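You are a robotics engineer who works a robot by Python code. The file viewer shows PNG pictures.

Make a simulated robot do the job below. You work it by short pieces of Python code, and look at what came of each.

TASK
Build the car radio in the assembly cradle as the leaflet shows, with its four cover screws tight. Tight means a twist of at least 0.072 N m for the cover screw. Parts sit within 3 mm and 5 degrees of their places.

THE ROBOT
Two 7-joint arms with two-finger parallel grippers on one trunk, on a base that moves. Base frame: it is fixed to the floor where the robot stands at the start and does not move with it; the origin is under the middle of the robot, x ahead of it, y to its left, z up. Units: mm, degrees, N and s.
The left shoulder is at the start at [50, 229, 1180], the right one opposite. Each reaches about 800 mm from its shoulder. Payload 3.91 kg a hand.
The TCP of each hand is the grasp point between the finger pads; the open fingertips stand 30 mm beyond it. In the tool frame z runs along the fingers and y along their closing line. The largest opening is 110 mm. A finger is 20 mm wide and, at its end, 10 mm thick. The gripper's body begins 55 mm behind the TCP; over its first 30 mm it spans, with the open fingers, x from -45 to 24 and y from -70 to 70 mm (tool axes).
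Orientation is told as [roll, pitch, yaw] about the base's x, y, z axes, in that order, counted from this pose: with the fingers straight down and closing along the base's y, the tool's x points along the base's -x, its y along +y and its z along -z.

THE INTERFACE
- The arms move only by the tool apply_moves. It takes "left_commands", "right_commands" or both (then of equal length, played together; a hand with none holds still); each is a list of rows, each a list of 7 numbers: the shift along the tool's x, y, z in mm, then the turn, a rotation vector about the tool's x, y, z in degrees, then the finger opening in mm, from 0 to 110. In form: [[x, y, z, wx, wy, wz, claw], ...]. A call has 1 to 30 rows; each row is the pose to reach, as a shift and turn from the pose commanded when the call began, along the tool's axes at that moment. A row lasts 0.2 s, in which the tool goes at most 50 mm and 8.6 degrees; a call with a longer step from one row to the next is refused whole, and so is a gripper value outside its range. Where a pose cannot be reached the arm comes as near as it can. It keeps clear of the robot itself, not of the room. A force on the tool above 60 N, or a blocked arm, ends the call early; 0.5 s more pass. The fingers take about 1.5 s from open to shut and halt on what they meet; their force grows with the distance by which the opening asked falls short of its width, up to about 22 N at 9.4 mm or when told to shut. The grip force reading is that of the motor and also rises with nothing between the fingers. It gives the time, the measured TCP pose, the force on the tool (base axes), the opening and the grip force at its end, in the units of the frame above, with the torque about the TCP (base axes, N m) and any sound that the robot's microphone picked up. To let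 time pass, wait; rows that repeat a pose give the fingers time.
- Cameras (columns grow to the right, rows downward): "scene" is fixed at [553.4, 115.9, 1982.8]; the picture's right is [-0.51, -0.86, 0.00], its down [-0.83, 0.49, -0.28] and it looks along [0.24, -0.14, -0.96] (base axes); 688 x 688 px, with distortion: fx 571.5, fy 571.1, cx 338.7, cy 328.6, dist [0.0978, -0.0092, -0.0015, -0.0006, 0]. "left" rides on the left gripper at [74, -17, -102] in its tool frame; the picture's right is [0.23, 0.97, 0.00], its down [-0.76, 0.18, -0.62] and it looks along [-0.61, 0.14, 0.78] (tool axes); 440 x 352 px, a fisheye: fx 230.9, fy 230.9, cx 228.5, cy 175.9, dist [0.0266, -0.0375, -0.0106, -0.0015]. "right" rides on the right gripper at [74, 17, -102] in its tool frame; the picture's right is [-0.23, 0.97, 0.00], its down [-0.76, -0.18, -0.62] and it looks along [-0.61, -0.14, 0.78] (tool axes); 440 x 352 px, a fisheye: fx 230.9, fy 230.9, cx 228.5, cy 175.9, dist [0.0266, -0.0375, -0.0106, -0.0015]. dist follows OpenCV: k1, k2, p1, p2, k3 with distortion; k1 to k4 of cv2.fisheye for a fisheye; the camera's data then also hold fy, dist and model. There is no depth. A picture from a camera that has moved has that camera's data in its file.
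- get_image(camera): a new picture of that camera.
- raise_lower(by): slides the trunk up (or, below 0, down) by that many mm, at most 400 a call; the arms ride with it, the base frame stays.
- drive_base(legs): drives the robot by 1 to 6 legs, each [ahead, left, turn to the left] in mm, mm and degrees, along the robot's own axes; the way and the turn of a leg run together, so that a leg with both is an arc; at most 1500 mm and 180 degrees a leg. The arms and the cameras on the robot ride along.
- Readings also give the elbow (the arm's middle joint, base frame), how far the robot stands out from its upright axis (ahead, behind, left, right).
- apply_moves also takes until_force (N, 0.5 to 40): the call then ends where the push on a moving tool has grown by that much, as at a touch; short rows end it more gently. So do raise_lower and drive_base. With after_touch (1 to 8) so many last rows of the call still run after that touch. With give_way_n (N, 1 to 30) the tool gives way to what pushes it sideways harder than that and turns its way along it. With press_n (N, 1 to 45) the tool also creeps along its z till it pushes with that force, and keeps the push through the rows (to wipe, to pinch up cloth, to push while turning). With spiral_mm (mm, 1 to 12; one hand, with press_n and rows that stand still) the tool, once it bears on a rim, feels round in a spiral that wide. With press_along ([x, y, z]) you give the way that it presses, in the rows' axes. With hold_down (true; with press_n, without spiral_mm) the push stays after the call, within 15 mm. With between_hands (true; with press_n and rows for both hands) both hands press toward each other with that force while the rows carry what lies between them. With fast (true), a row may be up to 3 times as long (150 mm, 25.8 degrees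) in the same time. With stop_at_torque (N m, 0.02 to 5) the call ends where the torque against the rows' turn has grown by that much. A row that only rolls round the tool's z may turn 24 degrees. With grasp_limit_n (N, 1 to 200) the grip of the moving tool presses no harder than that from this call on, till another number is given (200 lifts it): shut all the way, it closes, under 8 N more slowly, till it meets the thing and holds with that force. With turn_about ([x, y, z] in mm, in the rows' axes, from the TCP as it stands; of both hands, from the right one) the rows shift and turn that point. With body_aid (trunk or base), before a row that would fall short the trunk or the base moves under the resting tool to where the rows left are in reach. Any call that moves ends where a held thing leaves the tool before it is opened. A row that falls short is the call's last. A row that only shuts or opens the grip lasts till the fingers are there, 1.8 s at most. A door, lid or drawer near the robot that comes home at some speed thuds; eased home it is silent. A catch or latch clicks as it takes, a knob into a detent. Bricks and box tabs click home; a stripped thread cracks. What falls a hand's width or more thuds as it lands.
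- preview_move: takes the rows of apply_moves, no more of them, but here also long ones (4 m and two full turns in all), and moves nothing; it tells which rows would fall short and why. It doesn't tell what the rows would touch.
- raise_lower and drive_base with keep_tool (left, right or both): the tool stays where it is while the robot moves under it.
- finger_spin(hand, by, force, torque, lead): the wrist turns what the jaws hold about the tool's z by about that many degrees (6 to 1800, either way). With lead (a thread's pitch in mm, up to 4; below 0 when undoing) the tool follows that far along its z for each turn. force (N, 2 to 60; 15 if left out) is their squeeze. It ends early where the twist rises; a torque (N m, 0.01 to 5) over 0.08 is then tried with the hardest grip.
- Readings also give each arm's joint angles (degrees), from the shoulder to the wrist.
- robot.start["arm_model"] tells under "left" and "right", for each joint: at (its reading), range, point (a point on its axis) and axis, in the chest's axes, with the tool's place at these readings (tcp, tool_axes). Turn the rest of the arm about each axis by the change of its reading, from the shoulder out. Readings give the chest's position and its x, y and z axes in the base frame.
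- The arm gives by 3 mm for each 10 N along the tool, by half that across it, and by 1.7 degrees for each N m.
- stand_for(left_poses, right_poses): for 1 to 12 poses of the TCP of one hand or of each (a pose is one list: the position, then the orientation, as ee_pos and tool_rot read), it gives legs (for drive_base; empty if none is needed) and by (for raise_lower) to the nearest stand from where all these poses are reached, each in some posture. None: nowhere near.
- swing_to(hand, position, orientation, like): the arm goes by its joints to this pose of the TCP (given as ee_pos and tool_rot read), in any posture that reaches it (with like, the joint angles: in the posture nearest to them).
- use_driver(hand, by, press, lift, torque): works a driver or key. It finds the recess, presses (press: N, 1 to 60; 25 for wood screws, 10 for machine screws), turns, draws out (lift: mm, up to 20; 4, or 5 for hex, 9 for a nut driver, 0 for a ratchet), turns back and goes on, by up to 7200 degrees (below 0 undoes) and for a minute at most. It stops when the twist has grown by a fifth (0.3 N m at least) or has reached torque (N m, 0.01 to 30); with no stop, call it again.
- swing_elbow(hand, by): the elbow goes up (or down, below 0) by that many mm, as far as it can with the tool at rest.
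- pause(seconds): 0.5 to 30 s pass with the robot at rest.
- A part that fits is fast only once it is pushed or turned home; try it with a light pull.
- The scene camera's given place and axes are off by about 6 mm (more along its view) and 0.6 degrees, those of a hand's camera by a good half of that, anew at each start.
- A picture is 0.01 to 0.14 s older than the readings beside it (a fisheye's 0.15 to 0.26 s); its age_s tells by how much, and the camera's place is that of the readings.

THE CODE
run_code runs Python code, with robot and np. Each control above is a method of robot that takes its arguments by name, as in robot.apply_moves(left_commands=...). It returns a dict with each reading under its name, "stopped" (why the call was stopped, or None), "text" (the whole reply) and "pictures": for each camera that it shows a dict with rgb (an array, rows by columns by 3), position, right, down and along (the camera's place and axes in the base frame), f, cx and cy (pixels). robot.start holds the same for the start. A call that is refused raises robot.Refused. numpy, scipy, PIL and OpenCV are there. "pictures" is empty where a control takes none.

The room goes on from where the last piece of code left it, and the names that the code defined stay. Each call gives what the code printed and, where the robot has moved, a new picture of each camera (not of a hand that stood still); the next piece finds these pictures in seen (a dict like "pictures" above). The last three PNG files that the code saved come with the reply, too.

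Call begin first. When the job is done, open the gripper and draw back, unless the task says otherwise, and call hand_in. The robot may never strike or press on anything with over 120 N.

Request:
begin()

```text
The code runs in /workdir/runs/start0.
clock: 0.0
left_ee_pos: [474.9, 76.4, 1124.4]
left_tool_rot: [0.1, -0.1, 0.0]
left_ft_force: [-0.7, 0.1, 0.1]
left_wrist_torque: [-0.05, -0.03, 0.03]
left_width: 110.2
left_gripper_force: 0.0
left_joint angles: [93.9, 21.7, -70.8, 86.9, -87.2, 110.8, -113.6]
left_elbow: [347.4, 324.8, 1208.2]
right_ee_pos: [350.8, -224.3, 1057.3]
right_tool_rot: [0.0, 0.0, -0.1]
right_ft_force: [-0.3, -0.5, -0.8]
right_wrist_torque: [0.02, 0.02, 0.0]
right_width: 109.8
right_gripper_force: 0.1
right_joint angles: [68.2, 54.0, -49.9, 127.0, -87.0, 115.2, -110.8]
right_elbow: [233.6, -468.9, 1118.4]
trunk travel left (down, up): [-400.0, 103.0]
robot x, y, heading: [-2.4, -0.0, -0.3]
stands out: [519.0, 295.0, 395.0, 540.0]
chest position: [-0.1, -0.4, 1179.7]
chest axes: [[1.0, 0.0, 0.0], [0.0, 1.0, 0.0], [0.0, 0.0, 1.0]]
at 0 s; pictures: scene, right, left
```

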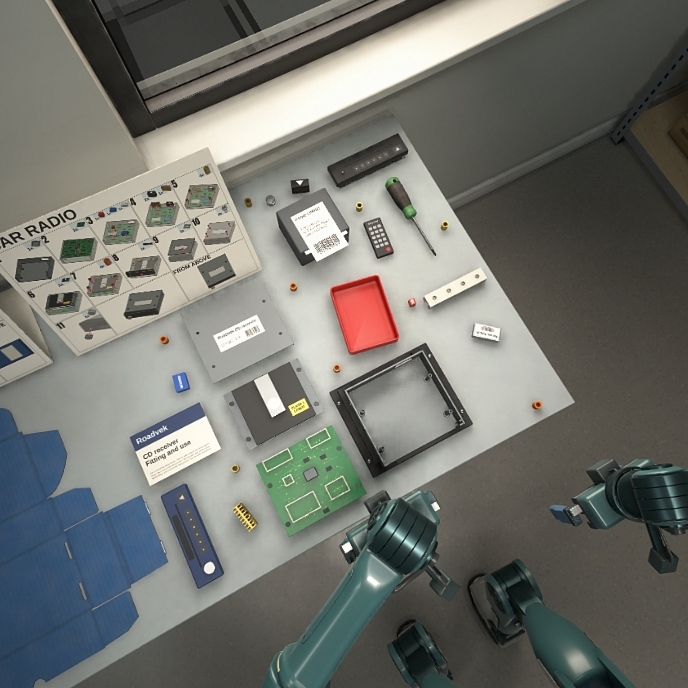

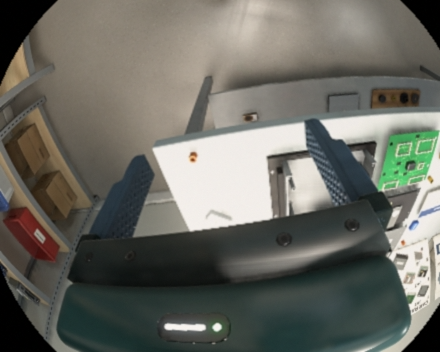

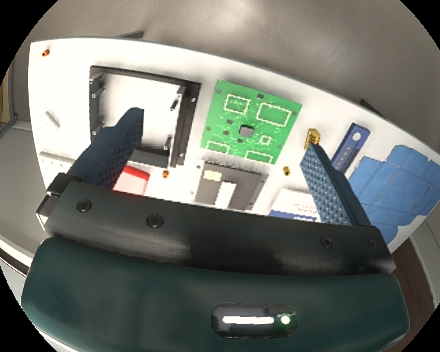

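```python
from PIL import Image
import cv2
print(robot.start.keys())
print(robot.start['pictures']['scene'].keys())
for k,v in robot.start['pictures'].items():
    print(k,{a:b for a,b in v.items() if a!='rgb'})
print(robot.start['arm_model'])
im=Image.fromarray(robot.start['pictures']['scene']['rgb'])
im.crop((0,130,280,370)).resize((1400,1200),Image.LANCZOS).save('a.png')
im.crop((220,100,600,450)).resize((1330,1225),Image.LANCZOS).save('b.png')
im.crop((100,280,420,600)).resize((1280,1280),Image.LANCZOS).save('c.png')
```

```text
dict_keys(['stopped', 'text', 'clock', 'left_ee_pos', 'left_tool_rot', 'left_ft_force', 'left_wrist_torque', 'left_width', 'left_gripper_force', 'left_joint angles', 'left_elbow', 'right_ee_pos', 'right_tool_rot', 'right_ft_force', 'right_wrist_torque', 'right_width', 'right_gripper_force', 'right_joint angles', 'right_elbow', 'trunk travel left (down, up)', 'robot x, y, heading', 'stands out', 'chest position', 'chest axes', 'pictures', 'arm_model'])
dict_keys(['position', 'right', 'down', 'along', 'f', 'cx', 'cy', 'fy', 'dist', 'model', 'age_s', 'rgb'])
scene {'position': array([ 553.4,  115.9, 1982.8]), 'right': array([-0.509 , -0.8607,  0.    ]), 'down': array([-0.8275,  0.4894, -0.2752]), 'along': array([ 0.2368, -0.1401, -0.9614]), 'f': 571.5, 'cx': 338.7, 'cy': 328.6, 'fy': 571.1, 'dist': array([ 0.0978, -0.0092, -0.0015, -0.0006,  0.    ]), 'model': 'radial', 'age_s': 0.034}
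right {'position': array([ 276.4, -207.8, 1159.8]), 'right': array([ 0.2279,  0.9737, -0.001 ]), 'down': array([ 0.7615, -0.1777,  0.6234]), 'along': array([ 0.6068, -0.1428, -0.7819]), 'f': 230.9, 'cx': 228.5, 'cy': 175.9, 'fy': 230.9, 'dist': array([ 0.0266, -0.0375, -0.0106, -0.0015]), 'model': 'fisheye', 'age_s': 0.232}
left {'position': array([ 401.9,   60.9, 1225.9]), 'right': array([-2.277e-01,  9.738e-01,  8.000e-04]), 'down': array([0.7609, 0.1774, 0.6241]), 'along': array([ 0.6076,  0.1427, -0.7813]), 'f': 230.9, 'cx': 228.5, 'cy': 175.9, 'fy': 230.9, 'dist': array([ 0.0266, -0.0375, -0.0106, -0.0015]), 'model': 'fisheye', 'age_s': 0.192}
{'left': {'at': [93.94, 21.68, -70.77, 86.94, -87.24, 110.82, -113.59], 'range': [[-66.0, 170.0], [-23.0, 147.0], [-147.0, 147.0], [2.0, 144.0], [-164.0, 164.0], [-115.0, 115.0], [-172.0, 172.0]], 'point': [[50.0, 164.6, 0.0], [50.0, 229.0, 0.0], [136.2, 263.4, 5.9], [343.9, 326.0, 26.8], [398.0, 252.1, 61.9], [474.4, 77.3, 134.4], [474.4, 77.3, 79.4]], 'axis': [[0.0, -1.0, 0.0], [-0.0687, 0.0, 0.9976], [-0.9271, -0.3694, -0.0638], [0.1862, -0.3061, -0.9336], [-0.3743, 0.8564, -0.3555], [0.9163, 0.4005, -0.0001], [0.0001, 0.0001, 1.0]], 'slides': [False, False, False, False, False, False, False], 'tcp': [474.4, 77.3, -55.6], 'tool_axes': [[-1.0, -0.0003, 0.0001], [-0.0003, 1.0, -0.0001], [-0.0001, -0.0001, -1.0]]}, 'right': {'at': [68.23, 54.01, -49.95, 126.98, -87.0, 115.16, -110.83], 'range': [[-66.0, 170.0], [-23.0, 147.0], [-147.0, 147.0], [2.0, 144.0], [-164.0, 164.0], [-115.0, 115.0], [-172.0, 172.0]], 'point': [[50.0, -164.6, 0.0], [50.0, -229.0, 0.0], [100.8, -304.2, -20.3], [235.5, -470.8, -60.2], [284.9, -397.1, -18.5], [350.5, -224.5, 68.3], [350.5, -224.5, 13.3]], 'axis': [[0.0, -1.0, 0.0], [-0.3708, 0.0, -0.9287],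 [0.5458, -0.8091, -0.2179], [-0.1997, -0.3782, 0.904], [0.3218, 0.8461, 0.425], [-0.9347, 0.3554, 0.0001], [-0.0002, -0.0001, -1.0]], 'slides': [False, False, False, False, False, False, False], 'tcp': [350.5, -224.5, -121.7], 'tool_axes': [[-1.0, -0.0002, 0.0002], [-0.0002, 1.0, -0.0001], [-0.0002, -0.0001, -1.0]]}}
at 0 s; pictures: a.png, b.png, c.png
```

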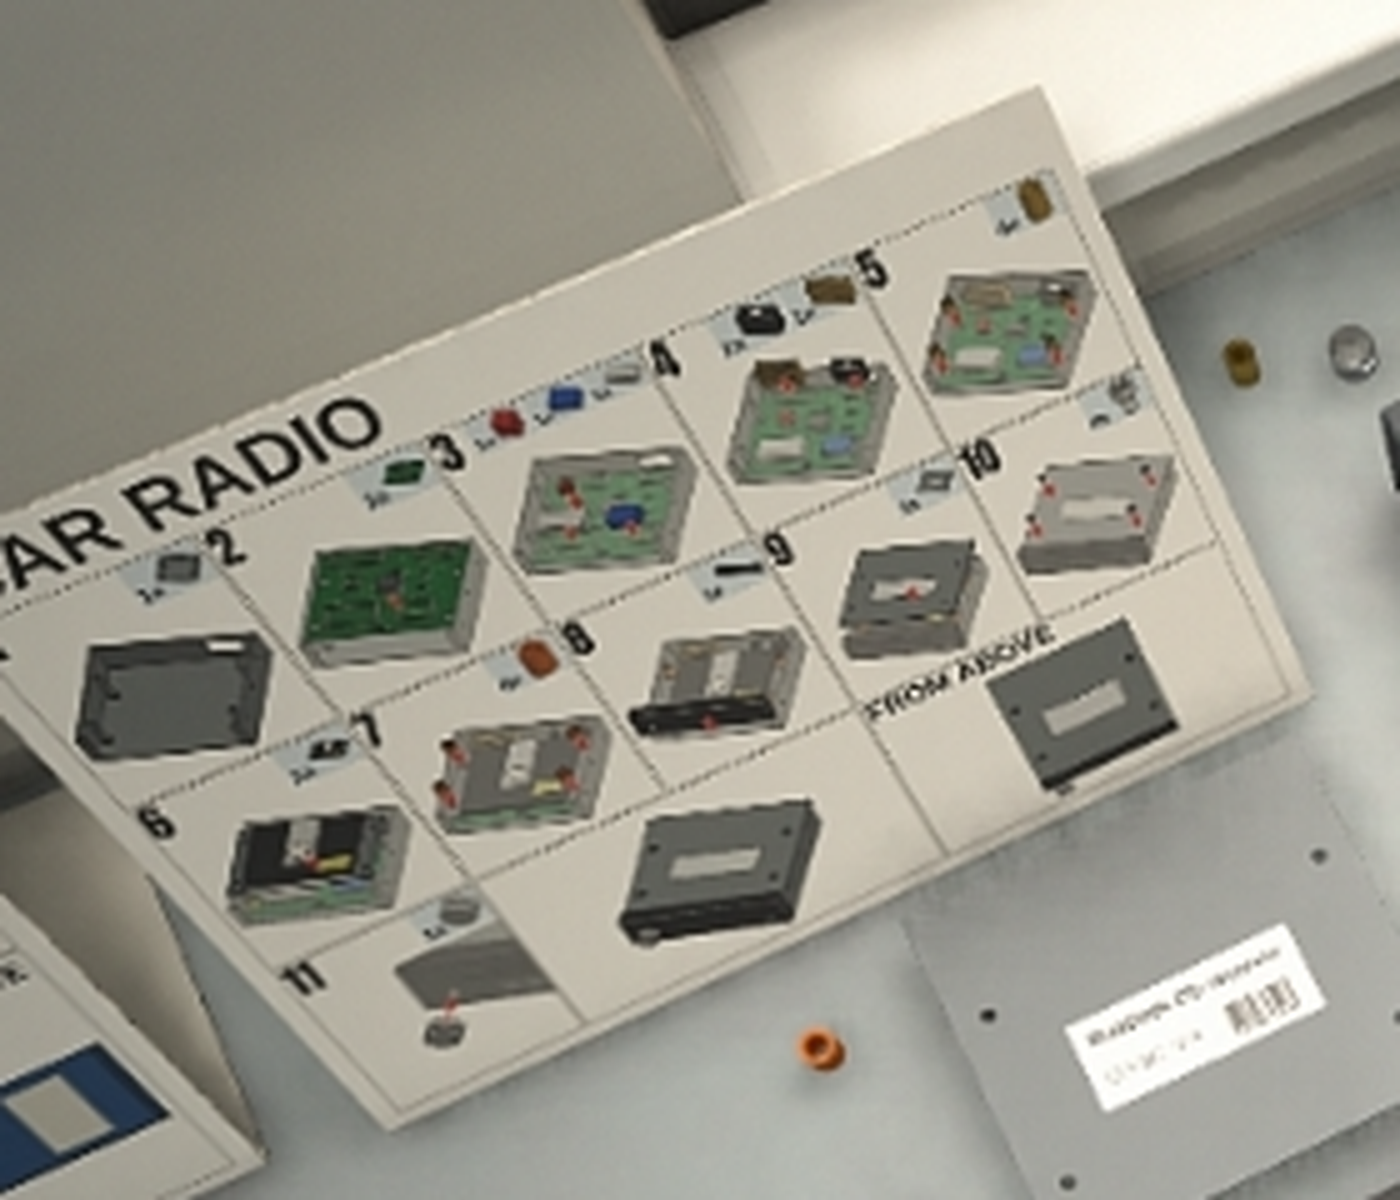

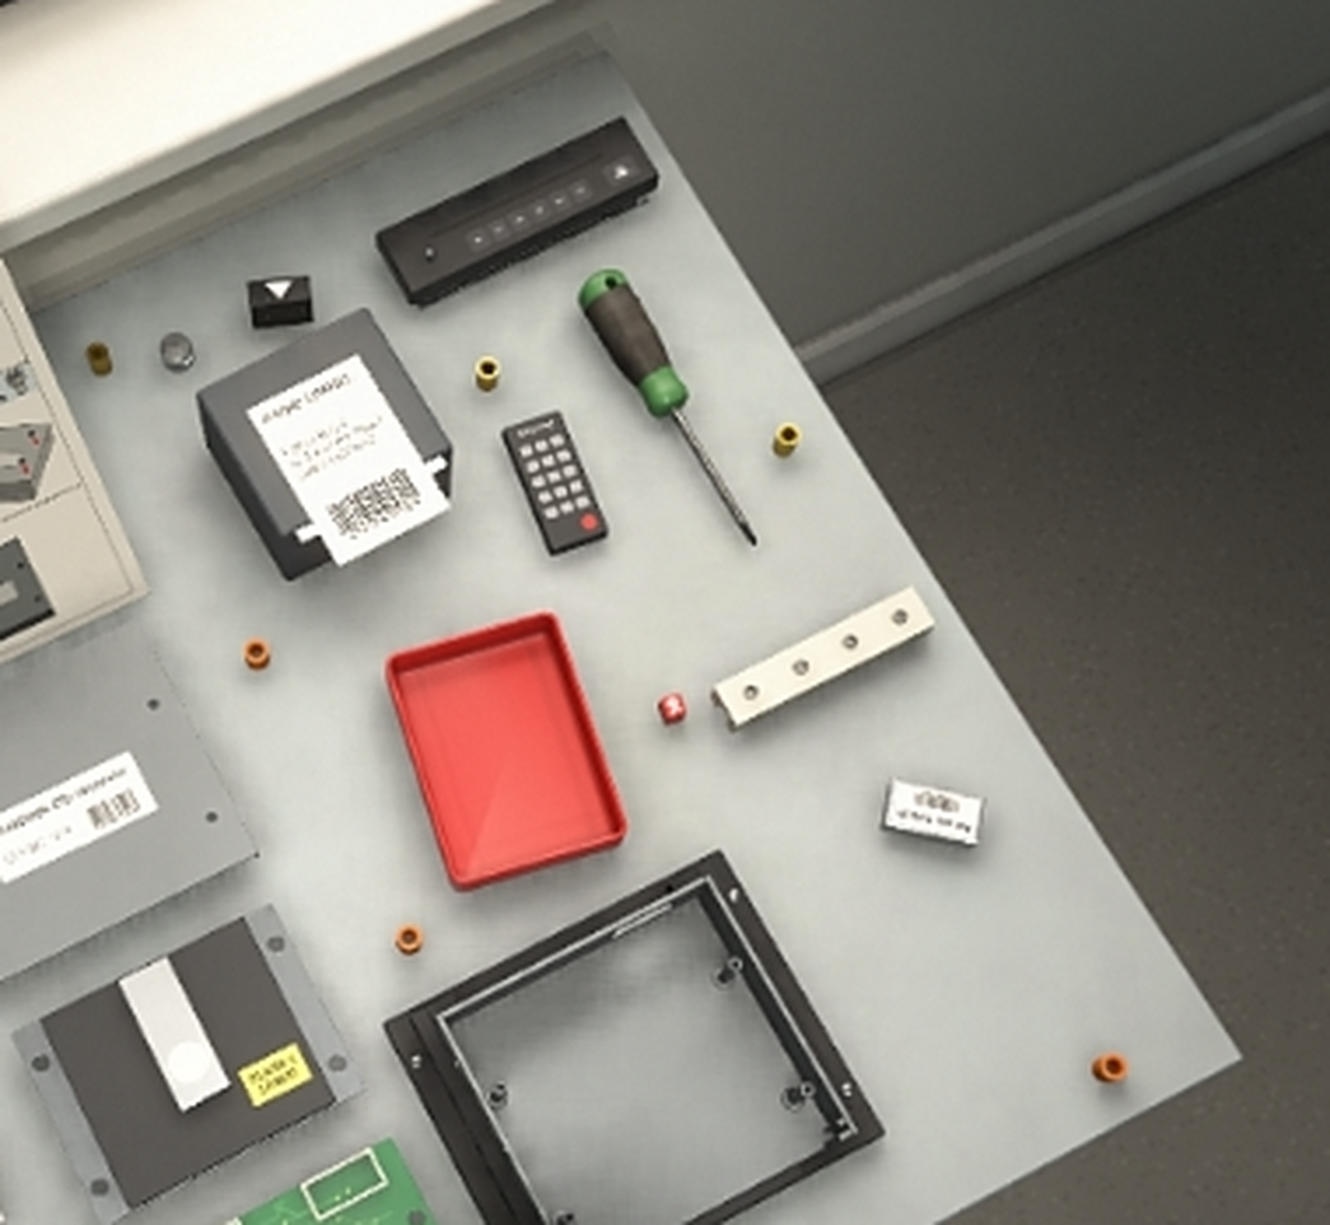

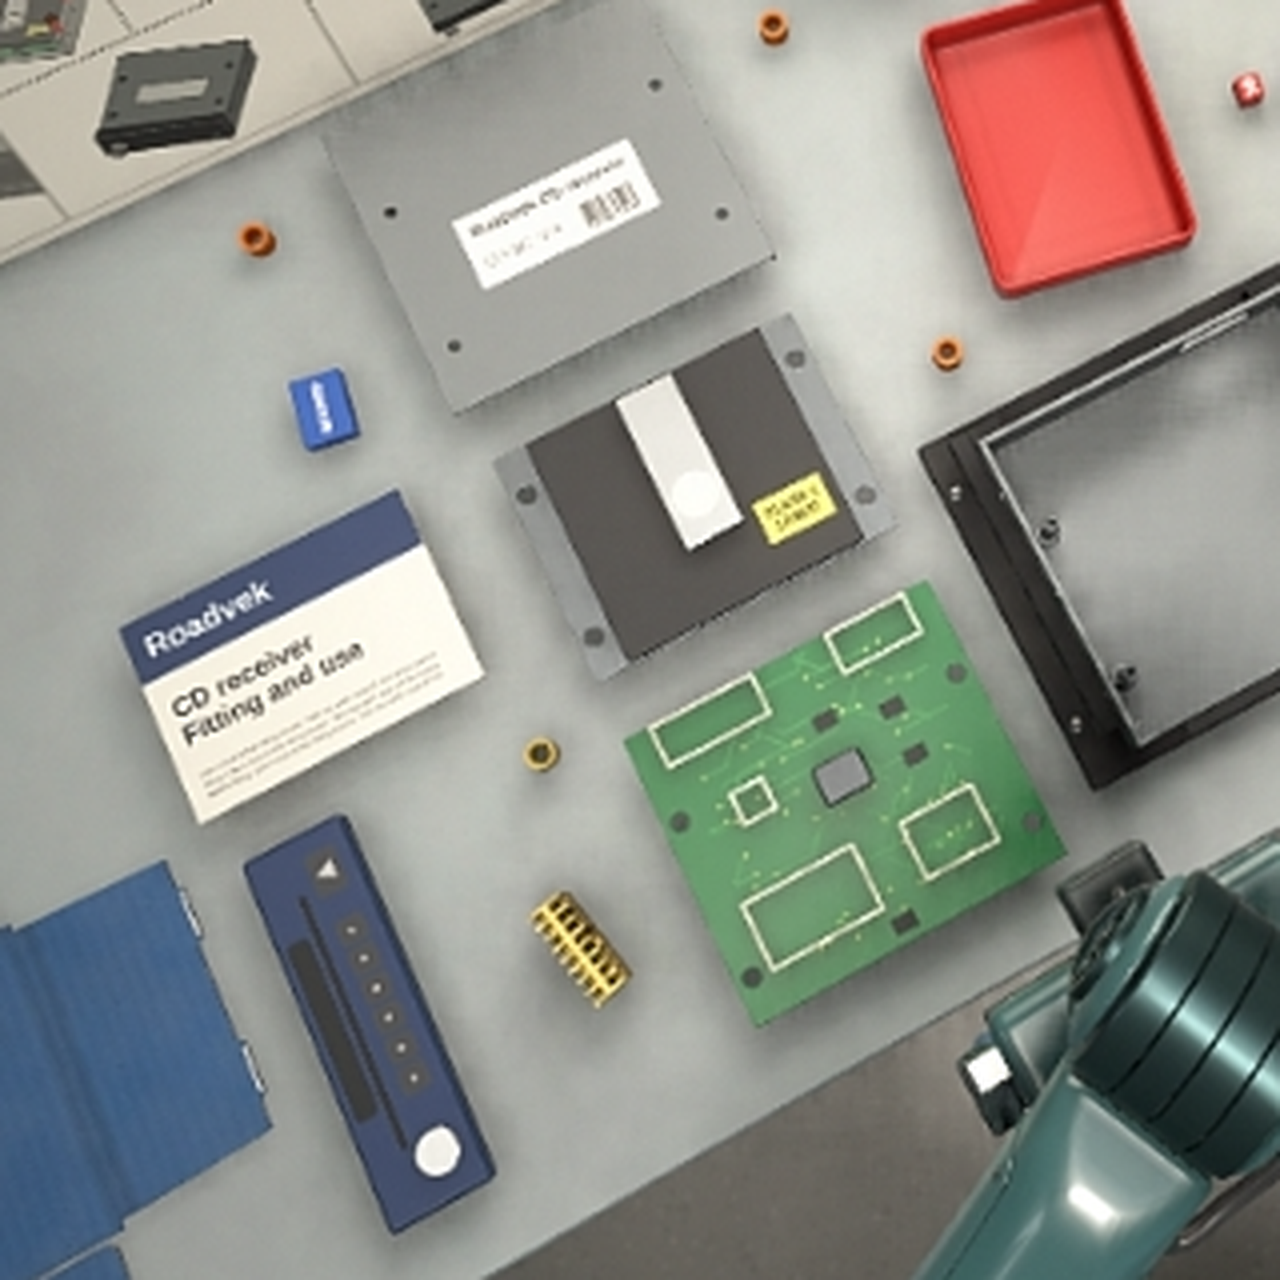

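```python
from scipy.spatial.transform import Rotation as Rot
from scipy.optimize import least_squares
from PIL import ImageDraw
np.set_printoptions(precision=2,suppress=True,linewidth=160)
def camR(p):
    R=np.array([p['right'],p['down'],p['along']],float)
    u,s,vt=np.linalg.svd(R); return u@vt
def proj(p,X):
    X=np.asarray(X,float); sh=X.shape[:-1]; X=X.reshape(-1,3)
    c=(X-p['position'])@camR(p).T
    d=p['dist']
    if p['model']=='fisheye':
        r=np.hypot(c[:,0],c[:,1])+1e-12; th=np.arctan2(r,c[:,2])
        td=th*(1+d[0]*th**2+d[1]*th**4+d[2]*th**6+d[3]*th**8)
        td=np.where(th>1.25,10,td)
        x=td*c[:,0]/r; y=td*c[:,1]/r
    else:
        a=c[:,0]/c[:,2]; b=c[:,1]/c[:,2]; r2=a*a+b*b
        k=1+d[0]*r2+d[1]*r2**2+d[4]*r2**3
        x=a*k+2*d[2]*a*b+d[3]*(r2+2*a*a); y=b*k+d[2]*(r2+2*b*b)+2*d[3]*a*b
    return np.stack([p['f']*x+p['cx'],p['fy']*y+p['cy']],-1).reshape(sh+(2,))
def ray(p,uv):
    uv=np.asarray(uv,float); sh=uv.shape[:-1]; uv=uv.reshape(-1,2)
    x=(uv[:,0]-p['cx'])/p['f']; y=(uv[:,1]-p['cy'])/p['fy']; d=p['dist']
    if p['model']=='fisheye':
        td=np.hypot(x,y)+1e-12; th=td.copy()
        for i in range(30):
            f=th*(1+d[0]*th**2+d[1]*th**4+d[2]*th**6+d[3]*th**8)-td
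            df=1+3*d[0]*th**2+5*d[1]*th**4+7*d[2]*th**6+9*d[3]*th**8
            th=np.clip(th-f/np.maximum(df,.1),0,1.35)
        c=np.stack([np.sin(th)*x/td,np.sin(th)*y/td,np.cos(th)],-1)
    else:
        a=x.copy();b=y.copy()
        for i in range(30):
            r2=a*a+b*b;k=1+d[0]*r2+d[1]*r2**2+d[4]*r2**3
            a,b=(x-2*d[2]*a*b-d[3]*(r2+2*a*a))/k,(y-d[2]*(r2+2*b*b)-2*d[3]*a*b)/k
        c=np.stack([a,b,np.ones_like(a)],-1); c/=np.linalg.norm(c,axis=1)[:,None]
    return (c@camR(p)).reshape(sh+(3,))
def onz(p,uv,z):
    r=ray(p,uv); t=(z-p['position'][2])/r[...,2]
    return p['position']+r*t[...,None]
def tri(obs):
    A=np.zeros((3,3));b=np.zeros(3)
    for p,uv in obs:
        r=ray(p,uv);M=np.eye(3)-np.outer(r,r);A+=M;b+=M@p['position']
    X=np.linalg.solve(A,b)
    return X,[np.round(proj(p,X)-np.array(uv),1) for p,uv in obs]
def warp(p,P):
    uv=proj(p,P).astype(np.float32)
    return cv2.remap(p['rgb'],uv[...,0],uv[...,1],cv2.INTER_CUBIC)
def ortho(p,cx,cy,z,hx,hy=None,s=4,grid=10,name=None,lab=None,gam=1):
    # top view: up = +x, left = +y
    hy=hy or hx
    xs=cx+hx-(np.arange(int(2*hx*s))+.5)/s; ys=cy+hy-(np.arange(int(2*hy*s))+.5)/s
    X,Y=np.meshgrid(xs,ys,indexing='ij')
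    im=warp(p,np.stack([X,Y,np.full_like(X,z)],-1))
    if gam!=1: im=(255*(im/255.)**gam).astype(np.uint8)
    im=Image.fromarray(im)
    if grid:
        d=ImageDraw.Draw(im,'RGBA'); lab=lab or grid
        for x in np.arange(np.ceil((cx-hx)/grid)*grid,cx+hx,grid):
            v=(cx+hx-x)*s; d.line([(0,v),(im.width,v)],fill=(0,255,255,70))
            if x%lab==0: d.text((2,v-10),'%d'%x,fill=(255,0,255,255))
        for y in np.arange(np.ceil((cy-hy)/grid)*grid,cy+hy,grid):
            u=(cy+hy-y)*s; d.line([(u,0),(u,im.height)],fill=(0,255,255,70))
            if y%lab==0: d.text((u+2,2),'%d'%y,fill=(255,0,255,255))
    if name: im.save(name)
    return im
S0=robot.start['pictures']['scene'];L0=robot.start['pictures']['left'];R0=robot.start['pictures']['right']
print(tri([(S0,(537,405)),(L0,(45.5,52)),(R0,(193,157))]))
print(tri([(S0,(574,403.5)),(L0,(31,43)),(R0,(153,148))]))
print(tri([(S0,(235,468)),(L0,(286.5,171))]))
print(tri([(S0,(310.5,474)),(L0,(246,131))]))
print(tri([(S0,(337,368.5)),(L0,(165.5,174))]))
```

```text
(array([ 491.83, -325.41,  803.8 ]), [array([3.2, 1.6]), array([0.4, 2.7]), array([ 0.5, -1. ])])
(array([ 458.39, -394.23,  798.37]), [array([3.2, 0.7]), array([0.2, 1.2]), array([ 1.5, -0.5])])
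(array([700.87, 274.47, 782.75]), [array([-0.9,  1.6]), array([-1.4,  0.4])])
(array([613.21, 147.14, 792.73]), [array([-0.4,  0.5]), array([-0.6,  0.1])])
(array([773.7 , -11.24, 785.88]), [array([ 0.4, -0.2]), array([0.4, 0.1])])
at 0 s; pictures: none, as the robot has not moved
```

```python
ortho(S0,880,120,785,450,600,s=1.3,grid=50,name='a.png')
```

```text
at 0 s; pictures: a.png
```

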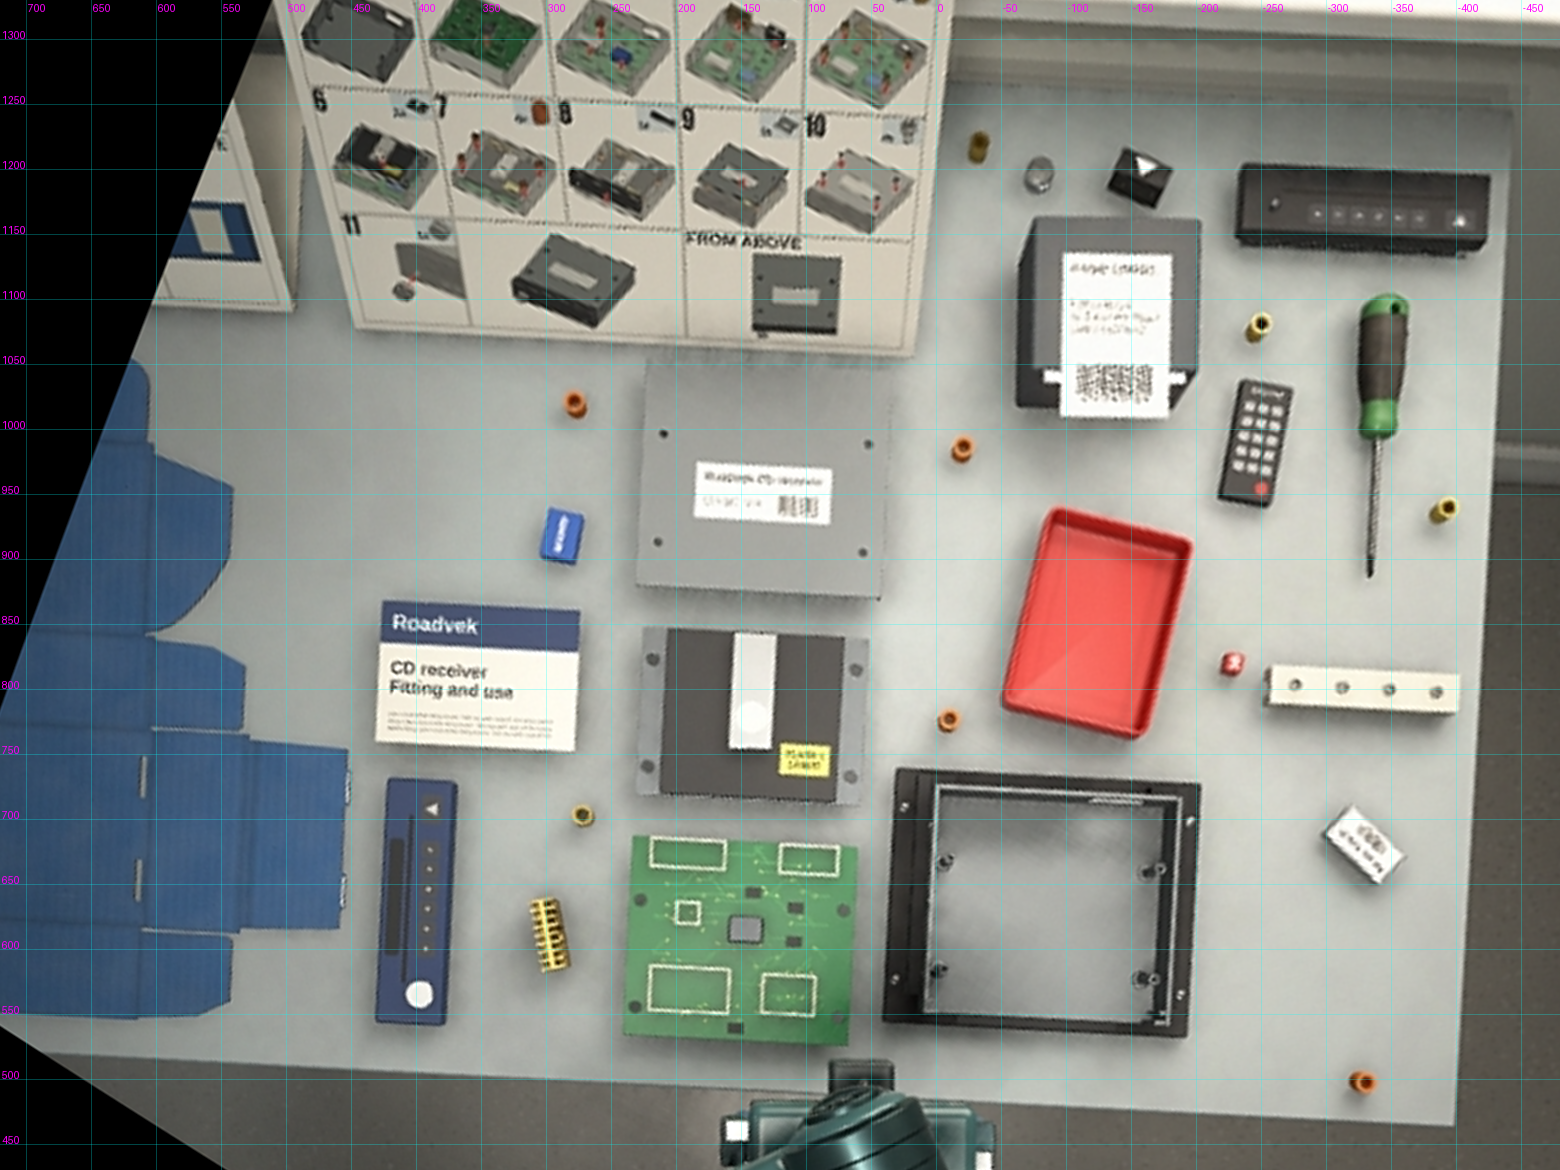

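```python
D0=np.diag([-1.,1,-1])
def RM(rpy): return Rot.from_euler('xyz',rpy,degrees=True).as_matrix()@D0
def RPY(R): return Rot.from_matrix(R@D0).as_euler('xyz',degrees=True)
def up(p,name,k=3,box=None):
    im=Image.fromarray(p['rgb'])
    if box: im=im.crop(box)
    im=im.resize((int(im.width*k),int(im.height*k)),Image.BICUBIC); im.save(name); return im
up(R0,'a.png',3.5)
up(S0,'b.png',4,(340,440,688,688))
for z in (50,150,300): print(z,onz(S0,[(510,590),(420,650),(470,585)],z))
for P in [[1215,-35,800,0,0,0],[1215,-35,800,0,0,90],[1170,-330,800,0,0,90],[630,-90,800,0,0,0],[960,130,800,0,0,0],[1020,280,800,0,0,0]]:
    for h in ('left','right'):
        try:
            r=robot.stand_for(**{h+'_poses':[P]}); print(P,h,r['text'])
        except Exception as e: print(P,h,e)
```

```text
50 [[  51.19 -192.8    50.  ]
 [  54.83  131.04   50.  ]
 [ 121.96  -95.78   50.  ]]
150 [[  77.17 -176.83  150.  ]
 [  80.63  130.26  150.  ]
 [ 144.28  -84.83  150.  ]]
300 [[ 116.15 -152.87  300.  ]
 [ 119.32  129.08  300.  ]
 [ 177.77  -68.4   300.  ]]
[1215, -35, 800, 0, 0, 0] left legs: [[750.0, -675.0, 0.0], [0.0, 0.0, -15.0]]
by: -200.0
[1215, -35, 800, 0, 0, 0] right legs: None
by: None
[1215, -35, 800, 0, 0, 90] left legs: [[750.0, -675.0, 0.0], [0.0, 0.0, -15.0]]
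by: -200.0
[1215, -35, 800, 0, 0, 90] right legs: None
by: None
[1170, -330, 800, 0, 0, 90] left legs: [[750.0, -675.0, 0.0]]
by: 0.0
[1170, -330, 800, 0, 0, 90] right legs: [[750.0, -675.0, 0.0], [0.0, 0.0, 60.0]]
by: -100.0
[630, -90, 800, 0, 0, 0] left legs: [[225.0, -75.0, 0.0]]
by: 0.0
[630, -90, 800, 0, 0, 0] right legs: [[150.0, 0.0, 0.0]]
by: 0.0
[960, 130, 800, 0, 0, 0] left legs: [[225.0, 75.0, 0.0], [0.0, 0.0, -60.0]]
by: -200.0
[960, 130, 800, 0, 0, 0] right legs: [[225.0, 150.0, 0.0], [0.0, 0.0, 60.0]]
by: -200.0
[1020, 280, 800, 0, 0, 0] left legs: [[225.0, 150.0, 0.0], [0.0, 0.0, -60.0]]
by: -200.0
[1020, 280, 800, 0, 0, 0] right legs: [[225.0, 300.0, 0.0], [0.0, 0.0, 60.0]]
by: -200.0
at 0 s; pictures: scene, a.png, b.png
```

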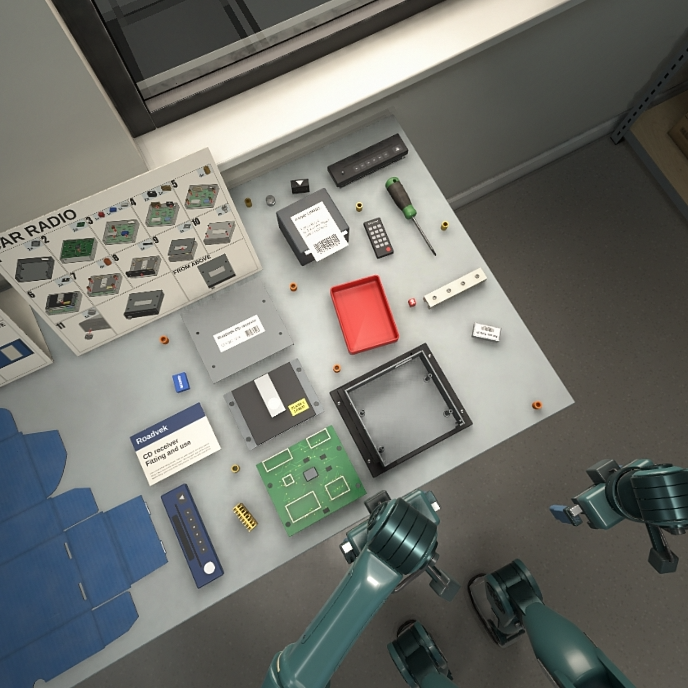

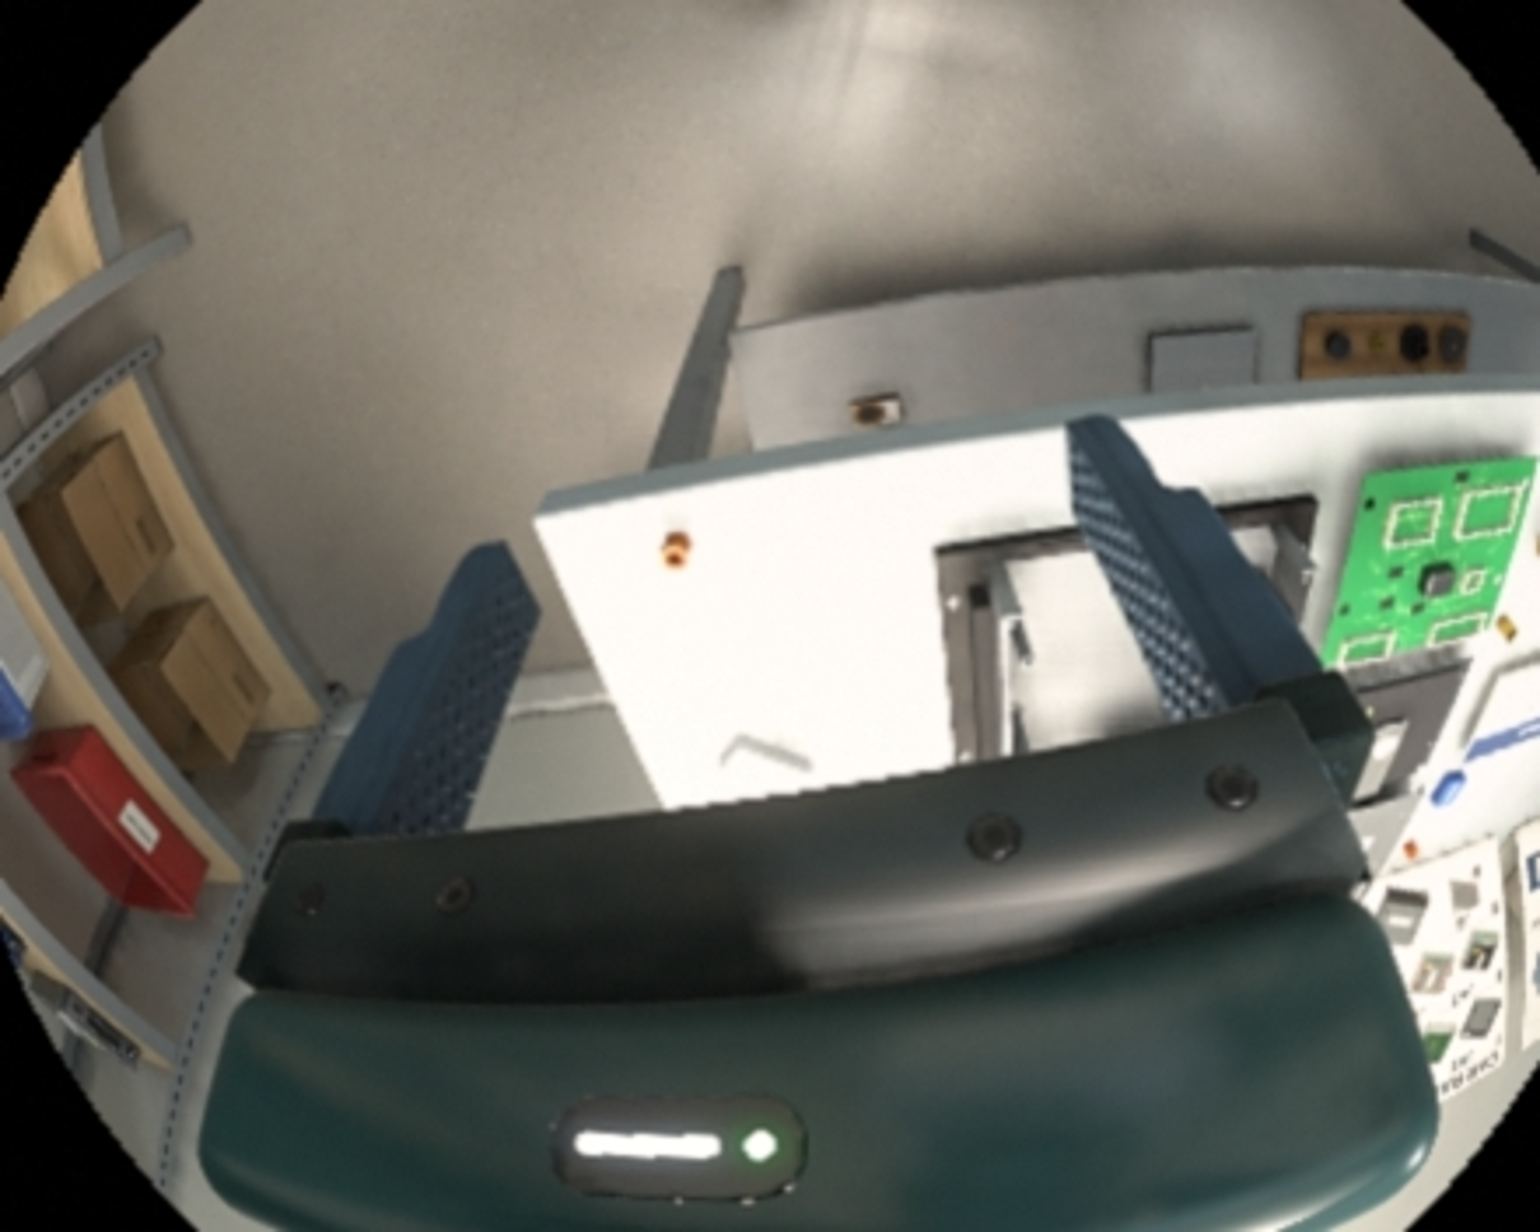

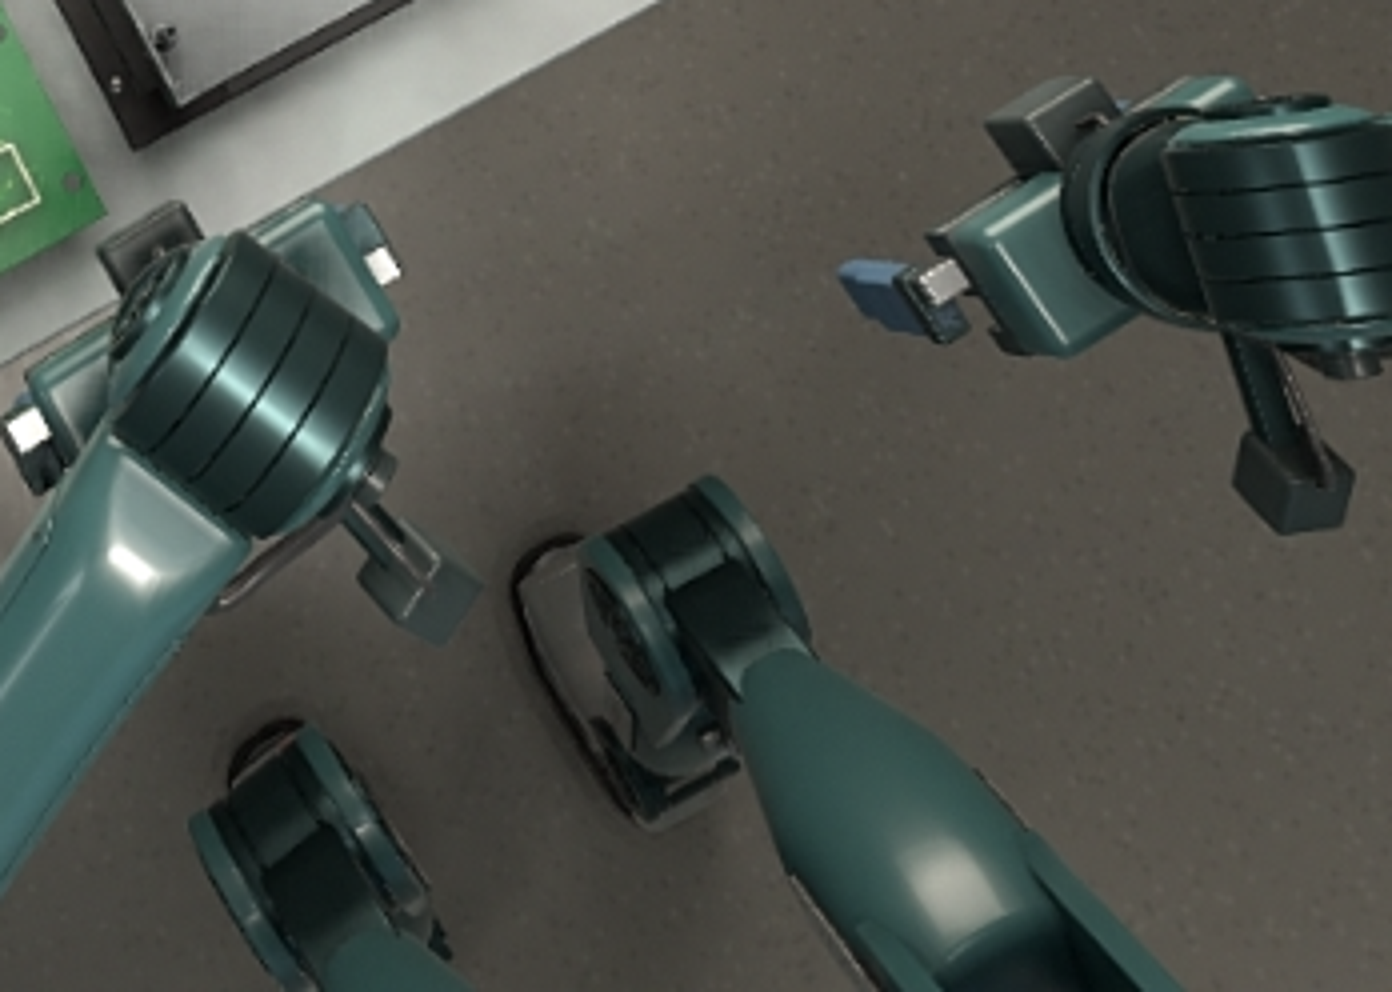

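```python
print(onz(R0,[(44,100),(53,67),(209,77),(95,198),(421,67)],0))
print(onz(S0,[(615,140),(455,205)],0))
st=dict(robot.start); W={'left':110.,'right':110.}
def upd(r):
    global st
    for k,v in r.items():
        if k not in('pictures',): st[k]=v
    return r
def pose(h): return np.array(st[h+'_ee_pos'],float),RM(st[h+'_tool_rot'])
def brief(r,h=None):
    s=''
    for hh in ([h] if h else ['left','right']):
        s+=f"{hh} p{np.array(st[hh+'_ee_pos'])} r{np.array(st[hh+'_tool_rot'])} F{np.array(st[hh+'_ft_force'])} T{np.array(st[hh+'_wrist_torque'])} w{st[hh+'_width']} g{st[hh+'_gripper_force']} "
    s+=f"t{st['clock']}"
    if r is not None:
        if r.get('stopped'): s+=' STOP:'+str(r['stopped'])
        known=('clock','left_','right_','trunk travel','robot x','stands out','chest')
        ex=[l for l in r['text'].split('\n') if l.strip() and not l.startswith(known)]
        if ex: s+=' | '+' / '.join(ex)
    print(s)
def rows_to(h,P,R=None,w=None,step=40,astep=8,base=None):
    p0,R0_=base or pose(h)
    if R is None: R=R0_
    if w is None: w=W[h]
    d=R0_.T@(np.array(P,float)-p0); rv=Rot.from_matrix(R0_.T@R).as_rotvec(degrees=True)
    n=int(max(1,np.ceil(np.linalg.norm(d)/step),np.ceil(np.linalg.norm(rv)/astep)))
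    return [list(map(float,list(d*(i+1)/n)+list(rv*(i+1)/n)+[w])) for i in range(n)]
def asR(R):
    if R is None: return None
    R=np.array(R,float)
    return RM(R) if R.shape==(3,) else R
def prev(h,P,R=None,**k):
    rows=rows_to(h,P,asR(R),**k)
    if len(rows)>30: rows=rows_to(h,P,asR(R),step=200,astep=30)
    r=robot.preview_move(**{h+'_commands':rows}); return r['text']
def go(h,P,R=None,w=None,step=40,astep=8,quiet=False,hold=0,**kw):
    R=asR(R)
    if R is None: R=pose(h)[1]
    if w is not None: W[h]=w
    while True:
        rows=rows_to(h,P,R,w,step,astep); more=len(rows)>30
        rows=rows[:30]
        if not more: rows=(rows+[rows[-1]]*hold)[:30]
        r=upd(robot.apply_moves(**{h+'_commands':rows},**kw))
        if not more or r['stopped']: break
    if not quiet or r['stopped']: brief(r,h)
    return r
def rel(h,d,w=None,step=40,quiet=False,hold=0,**kw):
    # shift in base axes from the commanded pose
    if w is not None: W[h]=w
    p0,R0_=pose(h); d=R0_.T@np.array(d,float); n=int(max(1,np.ceil(np.linalg.norm(d)/step)))
    rows=[list(map(float,list(d*(i+1)/n)+[0,0,0,W[h]])) for i in range(n)]
    rows=rows+[rows[-1]]*hold
    r=upd(robot.apply_moves(**{h+'_commands':rows},**kw))
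    if not quiet or r['stopped']: brief(r,h)
    return r
def grip(h,w,n=1,**kw):
    W[h]=w
    r=upd(robot.apply_moves(**{h+'_commands':[[0,0,0,0,0,0,w]]*n},**kw)); brief(r,h); return r
def img(c):
    r=robot.get_image(camera=c); return r['pictures'][c]
def swing(h,P,R,like=None):
    R=asR(R); kw={} if like is None else {'like':list(map(float,like))}
    r=upd(robot.swing_to(hand=h,position=list(map(float,P)),orientation=list(map(float,RPY(R))),**kw)); brief(r,h); print(st[h+'_joint angles'],st[h+'_elbow']); return r
def drive(legs,**kw):
    r=upd(robot.drive_base(legs=[list(map(float,l)) for l in legs],**kw)); brief(r); print('base',st['robot x, y, heading'],'out',st['stands out']); return r
def trunk(by,**kw):
    r=upd(robot.raise_lower(by=float(by),**kw)); brief(r); print('chest',st['chest position'],st['stands out']); return r
def legto(x,y,hd=None):
    bx,by,bh=st['robot x, y, heading']; c,s=np.cos(np.radians(bh)),np.sin(np.radians(bh))
    return [c*(x-bx)+s*(y-by),-s*(x-bx)+c*(y-by),0]
def goto_base(x,y,**kw): return drive([legto(x,y)],**kw)
def turn_base(hd,**kw): return drive([[0,0,(hd-st['robot x, y, heading'][2]+180)%360-180]],**kw)
print(prev('left',[480,200,1124],[0,-50,0]))
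print(prev('right',[350,-300,1100],[0,-50,-90]))
```

```text
[[  291.75 -1441.3      0.  ]
 [  132.88 -1247.26     0.  ]
 [  536.59  -370.29     0.  ]
 [ 1154.19 -1501.01     0.  ]
 [  600.23   955.24     0.  ]]
[[ 1149.83 -1474.25     0.  ]
 [ 1237.96  -804.09     0.  ]]
every row is in reach
every row is in reach
at 0 s; pictures: scene
```

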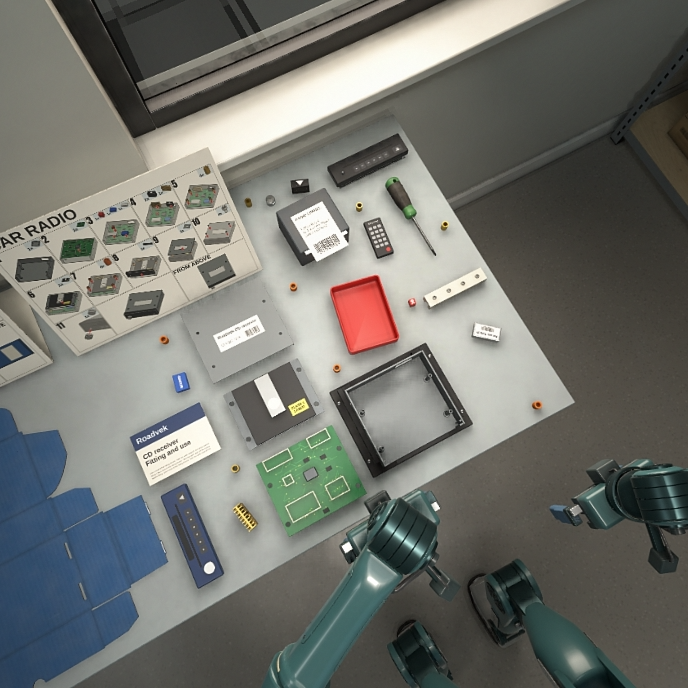

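```python
goto_base(200,170)
turn_base(-45)
print(prev('left',[800,250,1050],[0,-65,0]))
print(prev('left',[950,250,1000],[0,-65,0]))
```

```text
left p[ 679.4  248.9 1124.6] r[ 0.1 -0.1  0. ] F[ 0.2 -0.4 -0.5] T[ 0.    0.   -0.01] w110.2 g0.1 right p[ 553.4  -53.2 1058.7] r[ 0.   0.  -0.1] F[-0.4 -0.1  0.3] T[-0.02 -0.02 -0.04] w109.8 g0.1 t2.4
base [203.0, 168.8, 0.0] out [520.0, 295.0, 395.0, 540.0]
left p[ 594.8 -108.6 1123.8] r[  0.    0.  -44.7] F[ 0.   0.7 -0.5] T[-0.04  0.03  0.03] w110.2 g0.1 right p[ 294.2 -235.2 1059.2] r[  0.    0.  -44.8] F[-0.5 -0.9 -0.1] T[-0.02  0.01  0.  ] w109.8 g0.0 t5.0
base [207.0, 171.7, -44.6] out [519.0, 295.0, 395.0, 540.0]
left hand would fall short: row 11 (row 11: joint 4, 5 at its end (1 is at the shoulder); short by 5.0 mm and 1.0 degrees; another posture of the arm reaches the last pose; with body_aid the robot looks for a place from which the rows are in reach)
left hand would fall short: row 13 (row 13: joint 5 at its end (1 is at the shoulder); short by 12.0 mm and 2.0 degrees; another posture of the arm reaches the last pose; with body_aid the robot looks for a place from which the rows are in reach)
at 5 s; pictures: scene, right, left
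```

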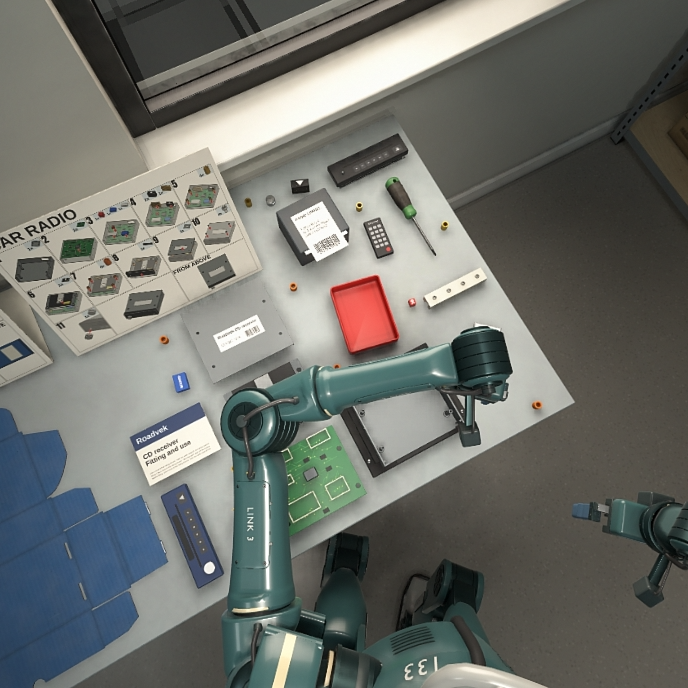

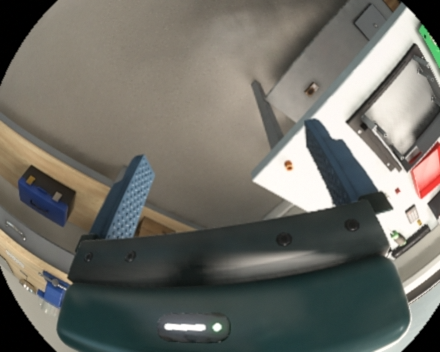

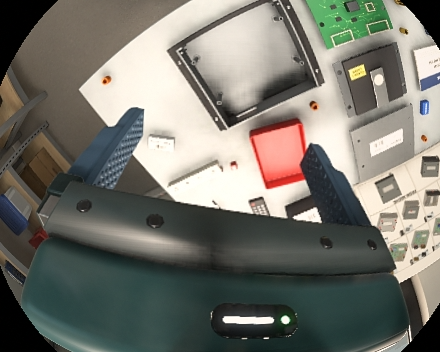

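```python
AM=robot.start['arm_model']
def fk(h,q,full=False):
    m=AM[h]; Rr=np.eye(3); t=np.zeros(3); pts=[];axs=[]
    for i in range(7):
        a=np.array(m['axis'][i]);a=a/np.linalg.norm(a); pt=np.array(m['point'][i])
        pts.append(Rr@pt+t);axs.append(Rr@a)
        Ri=Rot.from_rotvec(a*np.radians(q[i]-m['at'][i])).as_matrix()
        t=Rr@(pt-Ri@pt)+t; Rr=Rr@Ri
    P=Rr@np.array(m['tcp'])+t; R=Rr@np.array(m['tool_axes']).T
    return (P,R,np.array(pts),np.array(axs)) if full else (P,R)
def chest(): return np.array(st['chest position'],float),np.array(st['chest axes'],float).T
def chest_at(x,y,hd,z=1180): return np.array([x,y,z],float),Rot.from_euler('z',hd,degrees=True).as_matrix()
def ik(h,P,R,q0,ch=None,it=60):
    c,Rc=ch or chest(); Pl=Rc.T@(np.array(P,float)-c); Rl=Rc.T@asR(R)
    rg=np.array(AM[h]['range']); q=np.clip(np.array(q0,float),rg[:,0]+1,rg[:,1]-1)
    for i in range(it):
        p,r,pts,axs=fk(h,q,True)
        e=np.r_[(Pl-p)/200,Rot.from_matrix(Rl@r.T).as_rotvec()]
        if np.linalg.norm(e)<2e-3: return q,True
        J=np.vstack([np.cross(axs,p-pts).T/200,axs.T])
        wt=np.ones(7)
        for k in range(2):
            Jw=J*wt; dq=wt*(Jw.T@np.linalg.solve(Jw@Jw.T+1e-3*np.eye(6),e))
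            qn=q+np.degrees(dq); bad=((qn<rg[:,0]+1)&(q<rg[:,0]+1.5))|((qn>rg[:,1]-1)&(q>rg[:,1]-1.5))
            if not bad.any(): break
            wt[bad]=0
        dq=np.degrees(dq); dq*=min(1,25/np.abs(dq).max())
        q=np.clip(q+dq,rg[:,0]+1,rg[:,1]-1)
    return q,False
def margin(h,q):
    rg=np.array(AM[h]['range']); return np.minimum(q-rg[:,0],rg[:,1]-q).min()
rng=np.random.default_rng(0)
def iks(h,P,R,ch=None,n=25,show=5):
    rg=np.array(AM[h]['range']); out=[]; c,Rc=ch or chest()
    for i in range(n):
        q,ok=ik(h,P,R,rng.uniform(rg[:,0],rg[:,1]),ch)
        if ok: out.append((margin(h,q),q,Rc@fk(h,q,True)[2][3]+c))
    out.sort(key=lambda a:-a[0])
    for m,q,e in out[:show]: print('  m%.0f'%m,q.round(0),'elbow',e.round(0))
    return out
c,Rc=chest();p,r=fk('left',st['left_joint angles']);print(Rc@p+c,RPY(Rc@r),c)
print(tri([(S0,(207.5,148)),(seen['scene'],(207.5,148.1))]) if 0 else '')
o=iks('left',[850,230,1080],[0,-45,0])
print(prev('left',[850,230,1080],[0,-45,0]))
```

```text
[ 595.1  -110.09 1124.19] [ -0.03  -0.   -44.77] [ 203.9  169.5 1179.5]

  m20 [ 19. 101. -18. 124.  55. -75.  83.] elbow [ 616.  513. 1238.]
  m20 [  41.   95.  -36.  124. -128.   81. -102.] elbow [ 621.  515. 1202.]
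  m20 [ -26.   85.   36.  124. -132.   88. -107.] elbow [ 625.  511. 1158.]
  m20 [  10.  109.  -15.  124. -123.   69.  -93.] elbow [ 610.  505. 1277.]
  m13 [ 143.   -9.  134.  124.  -53.  -21. -100.] elbow [ 515.  132. 1416.]
every row is in reach
at 5 s; pictures: scene
```

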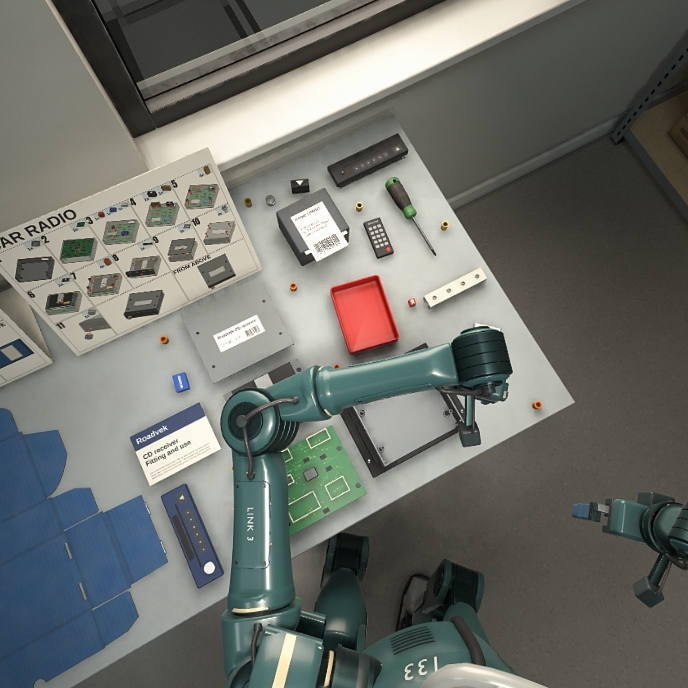

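```python
go('left',[880,230,1080],[0,-45,0])
print(st['left_joint angles'])
L1=img('left'); up(L1,'a.png',3)
```

```text
left p[ 879.8  229.2 1080.8] r[ -0.2 -44.6  -0.2] F[-0.2 -0.2 -0.8] T[0.   0.01 0.03] w110.2 g0.0 t7.9 | left joints allow a turn about the tool's z of: [60.0, -280.0]
[93.4, 90.7, -86.5, 116.8, -129.1, 81.1, -108.2]
at 8 s; pictures: scene, left, a.png
```

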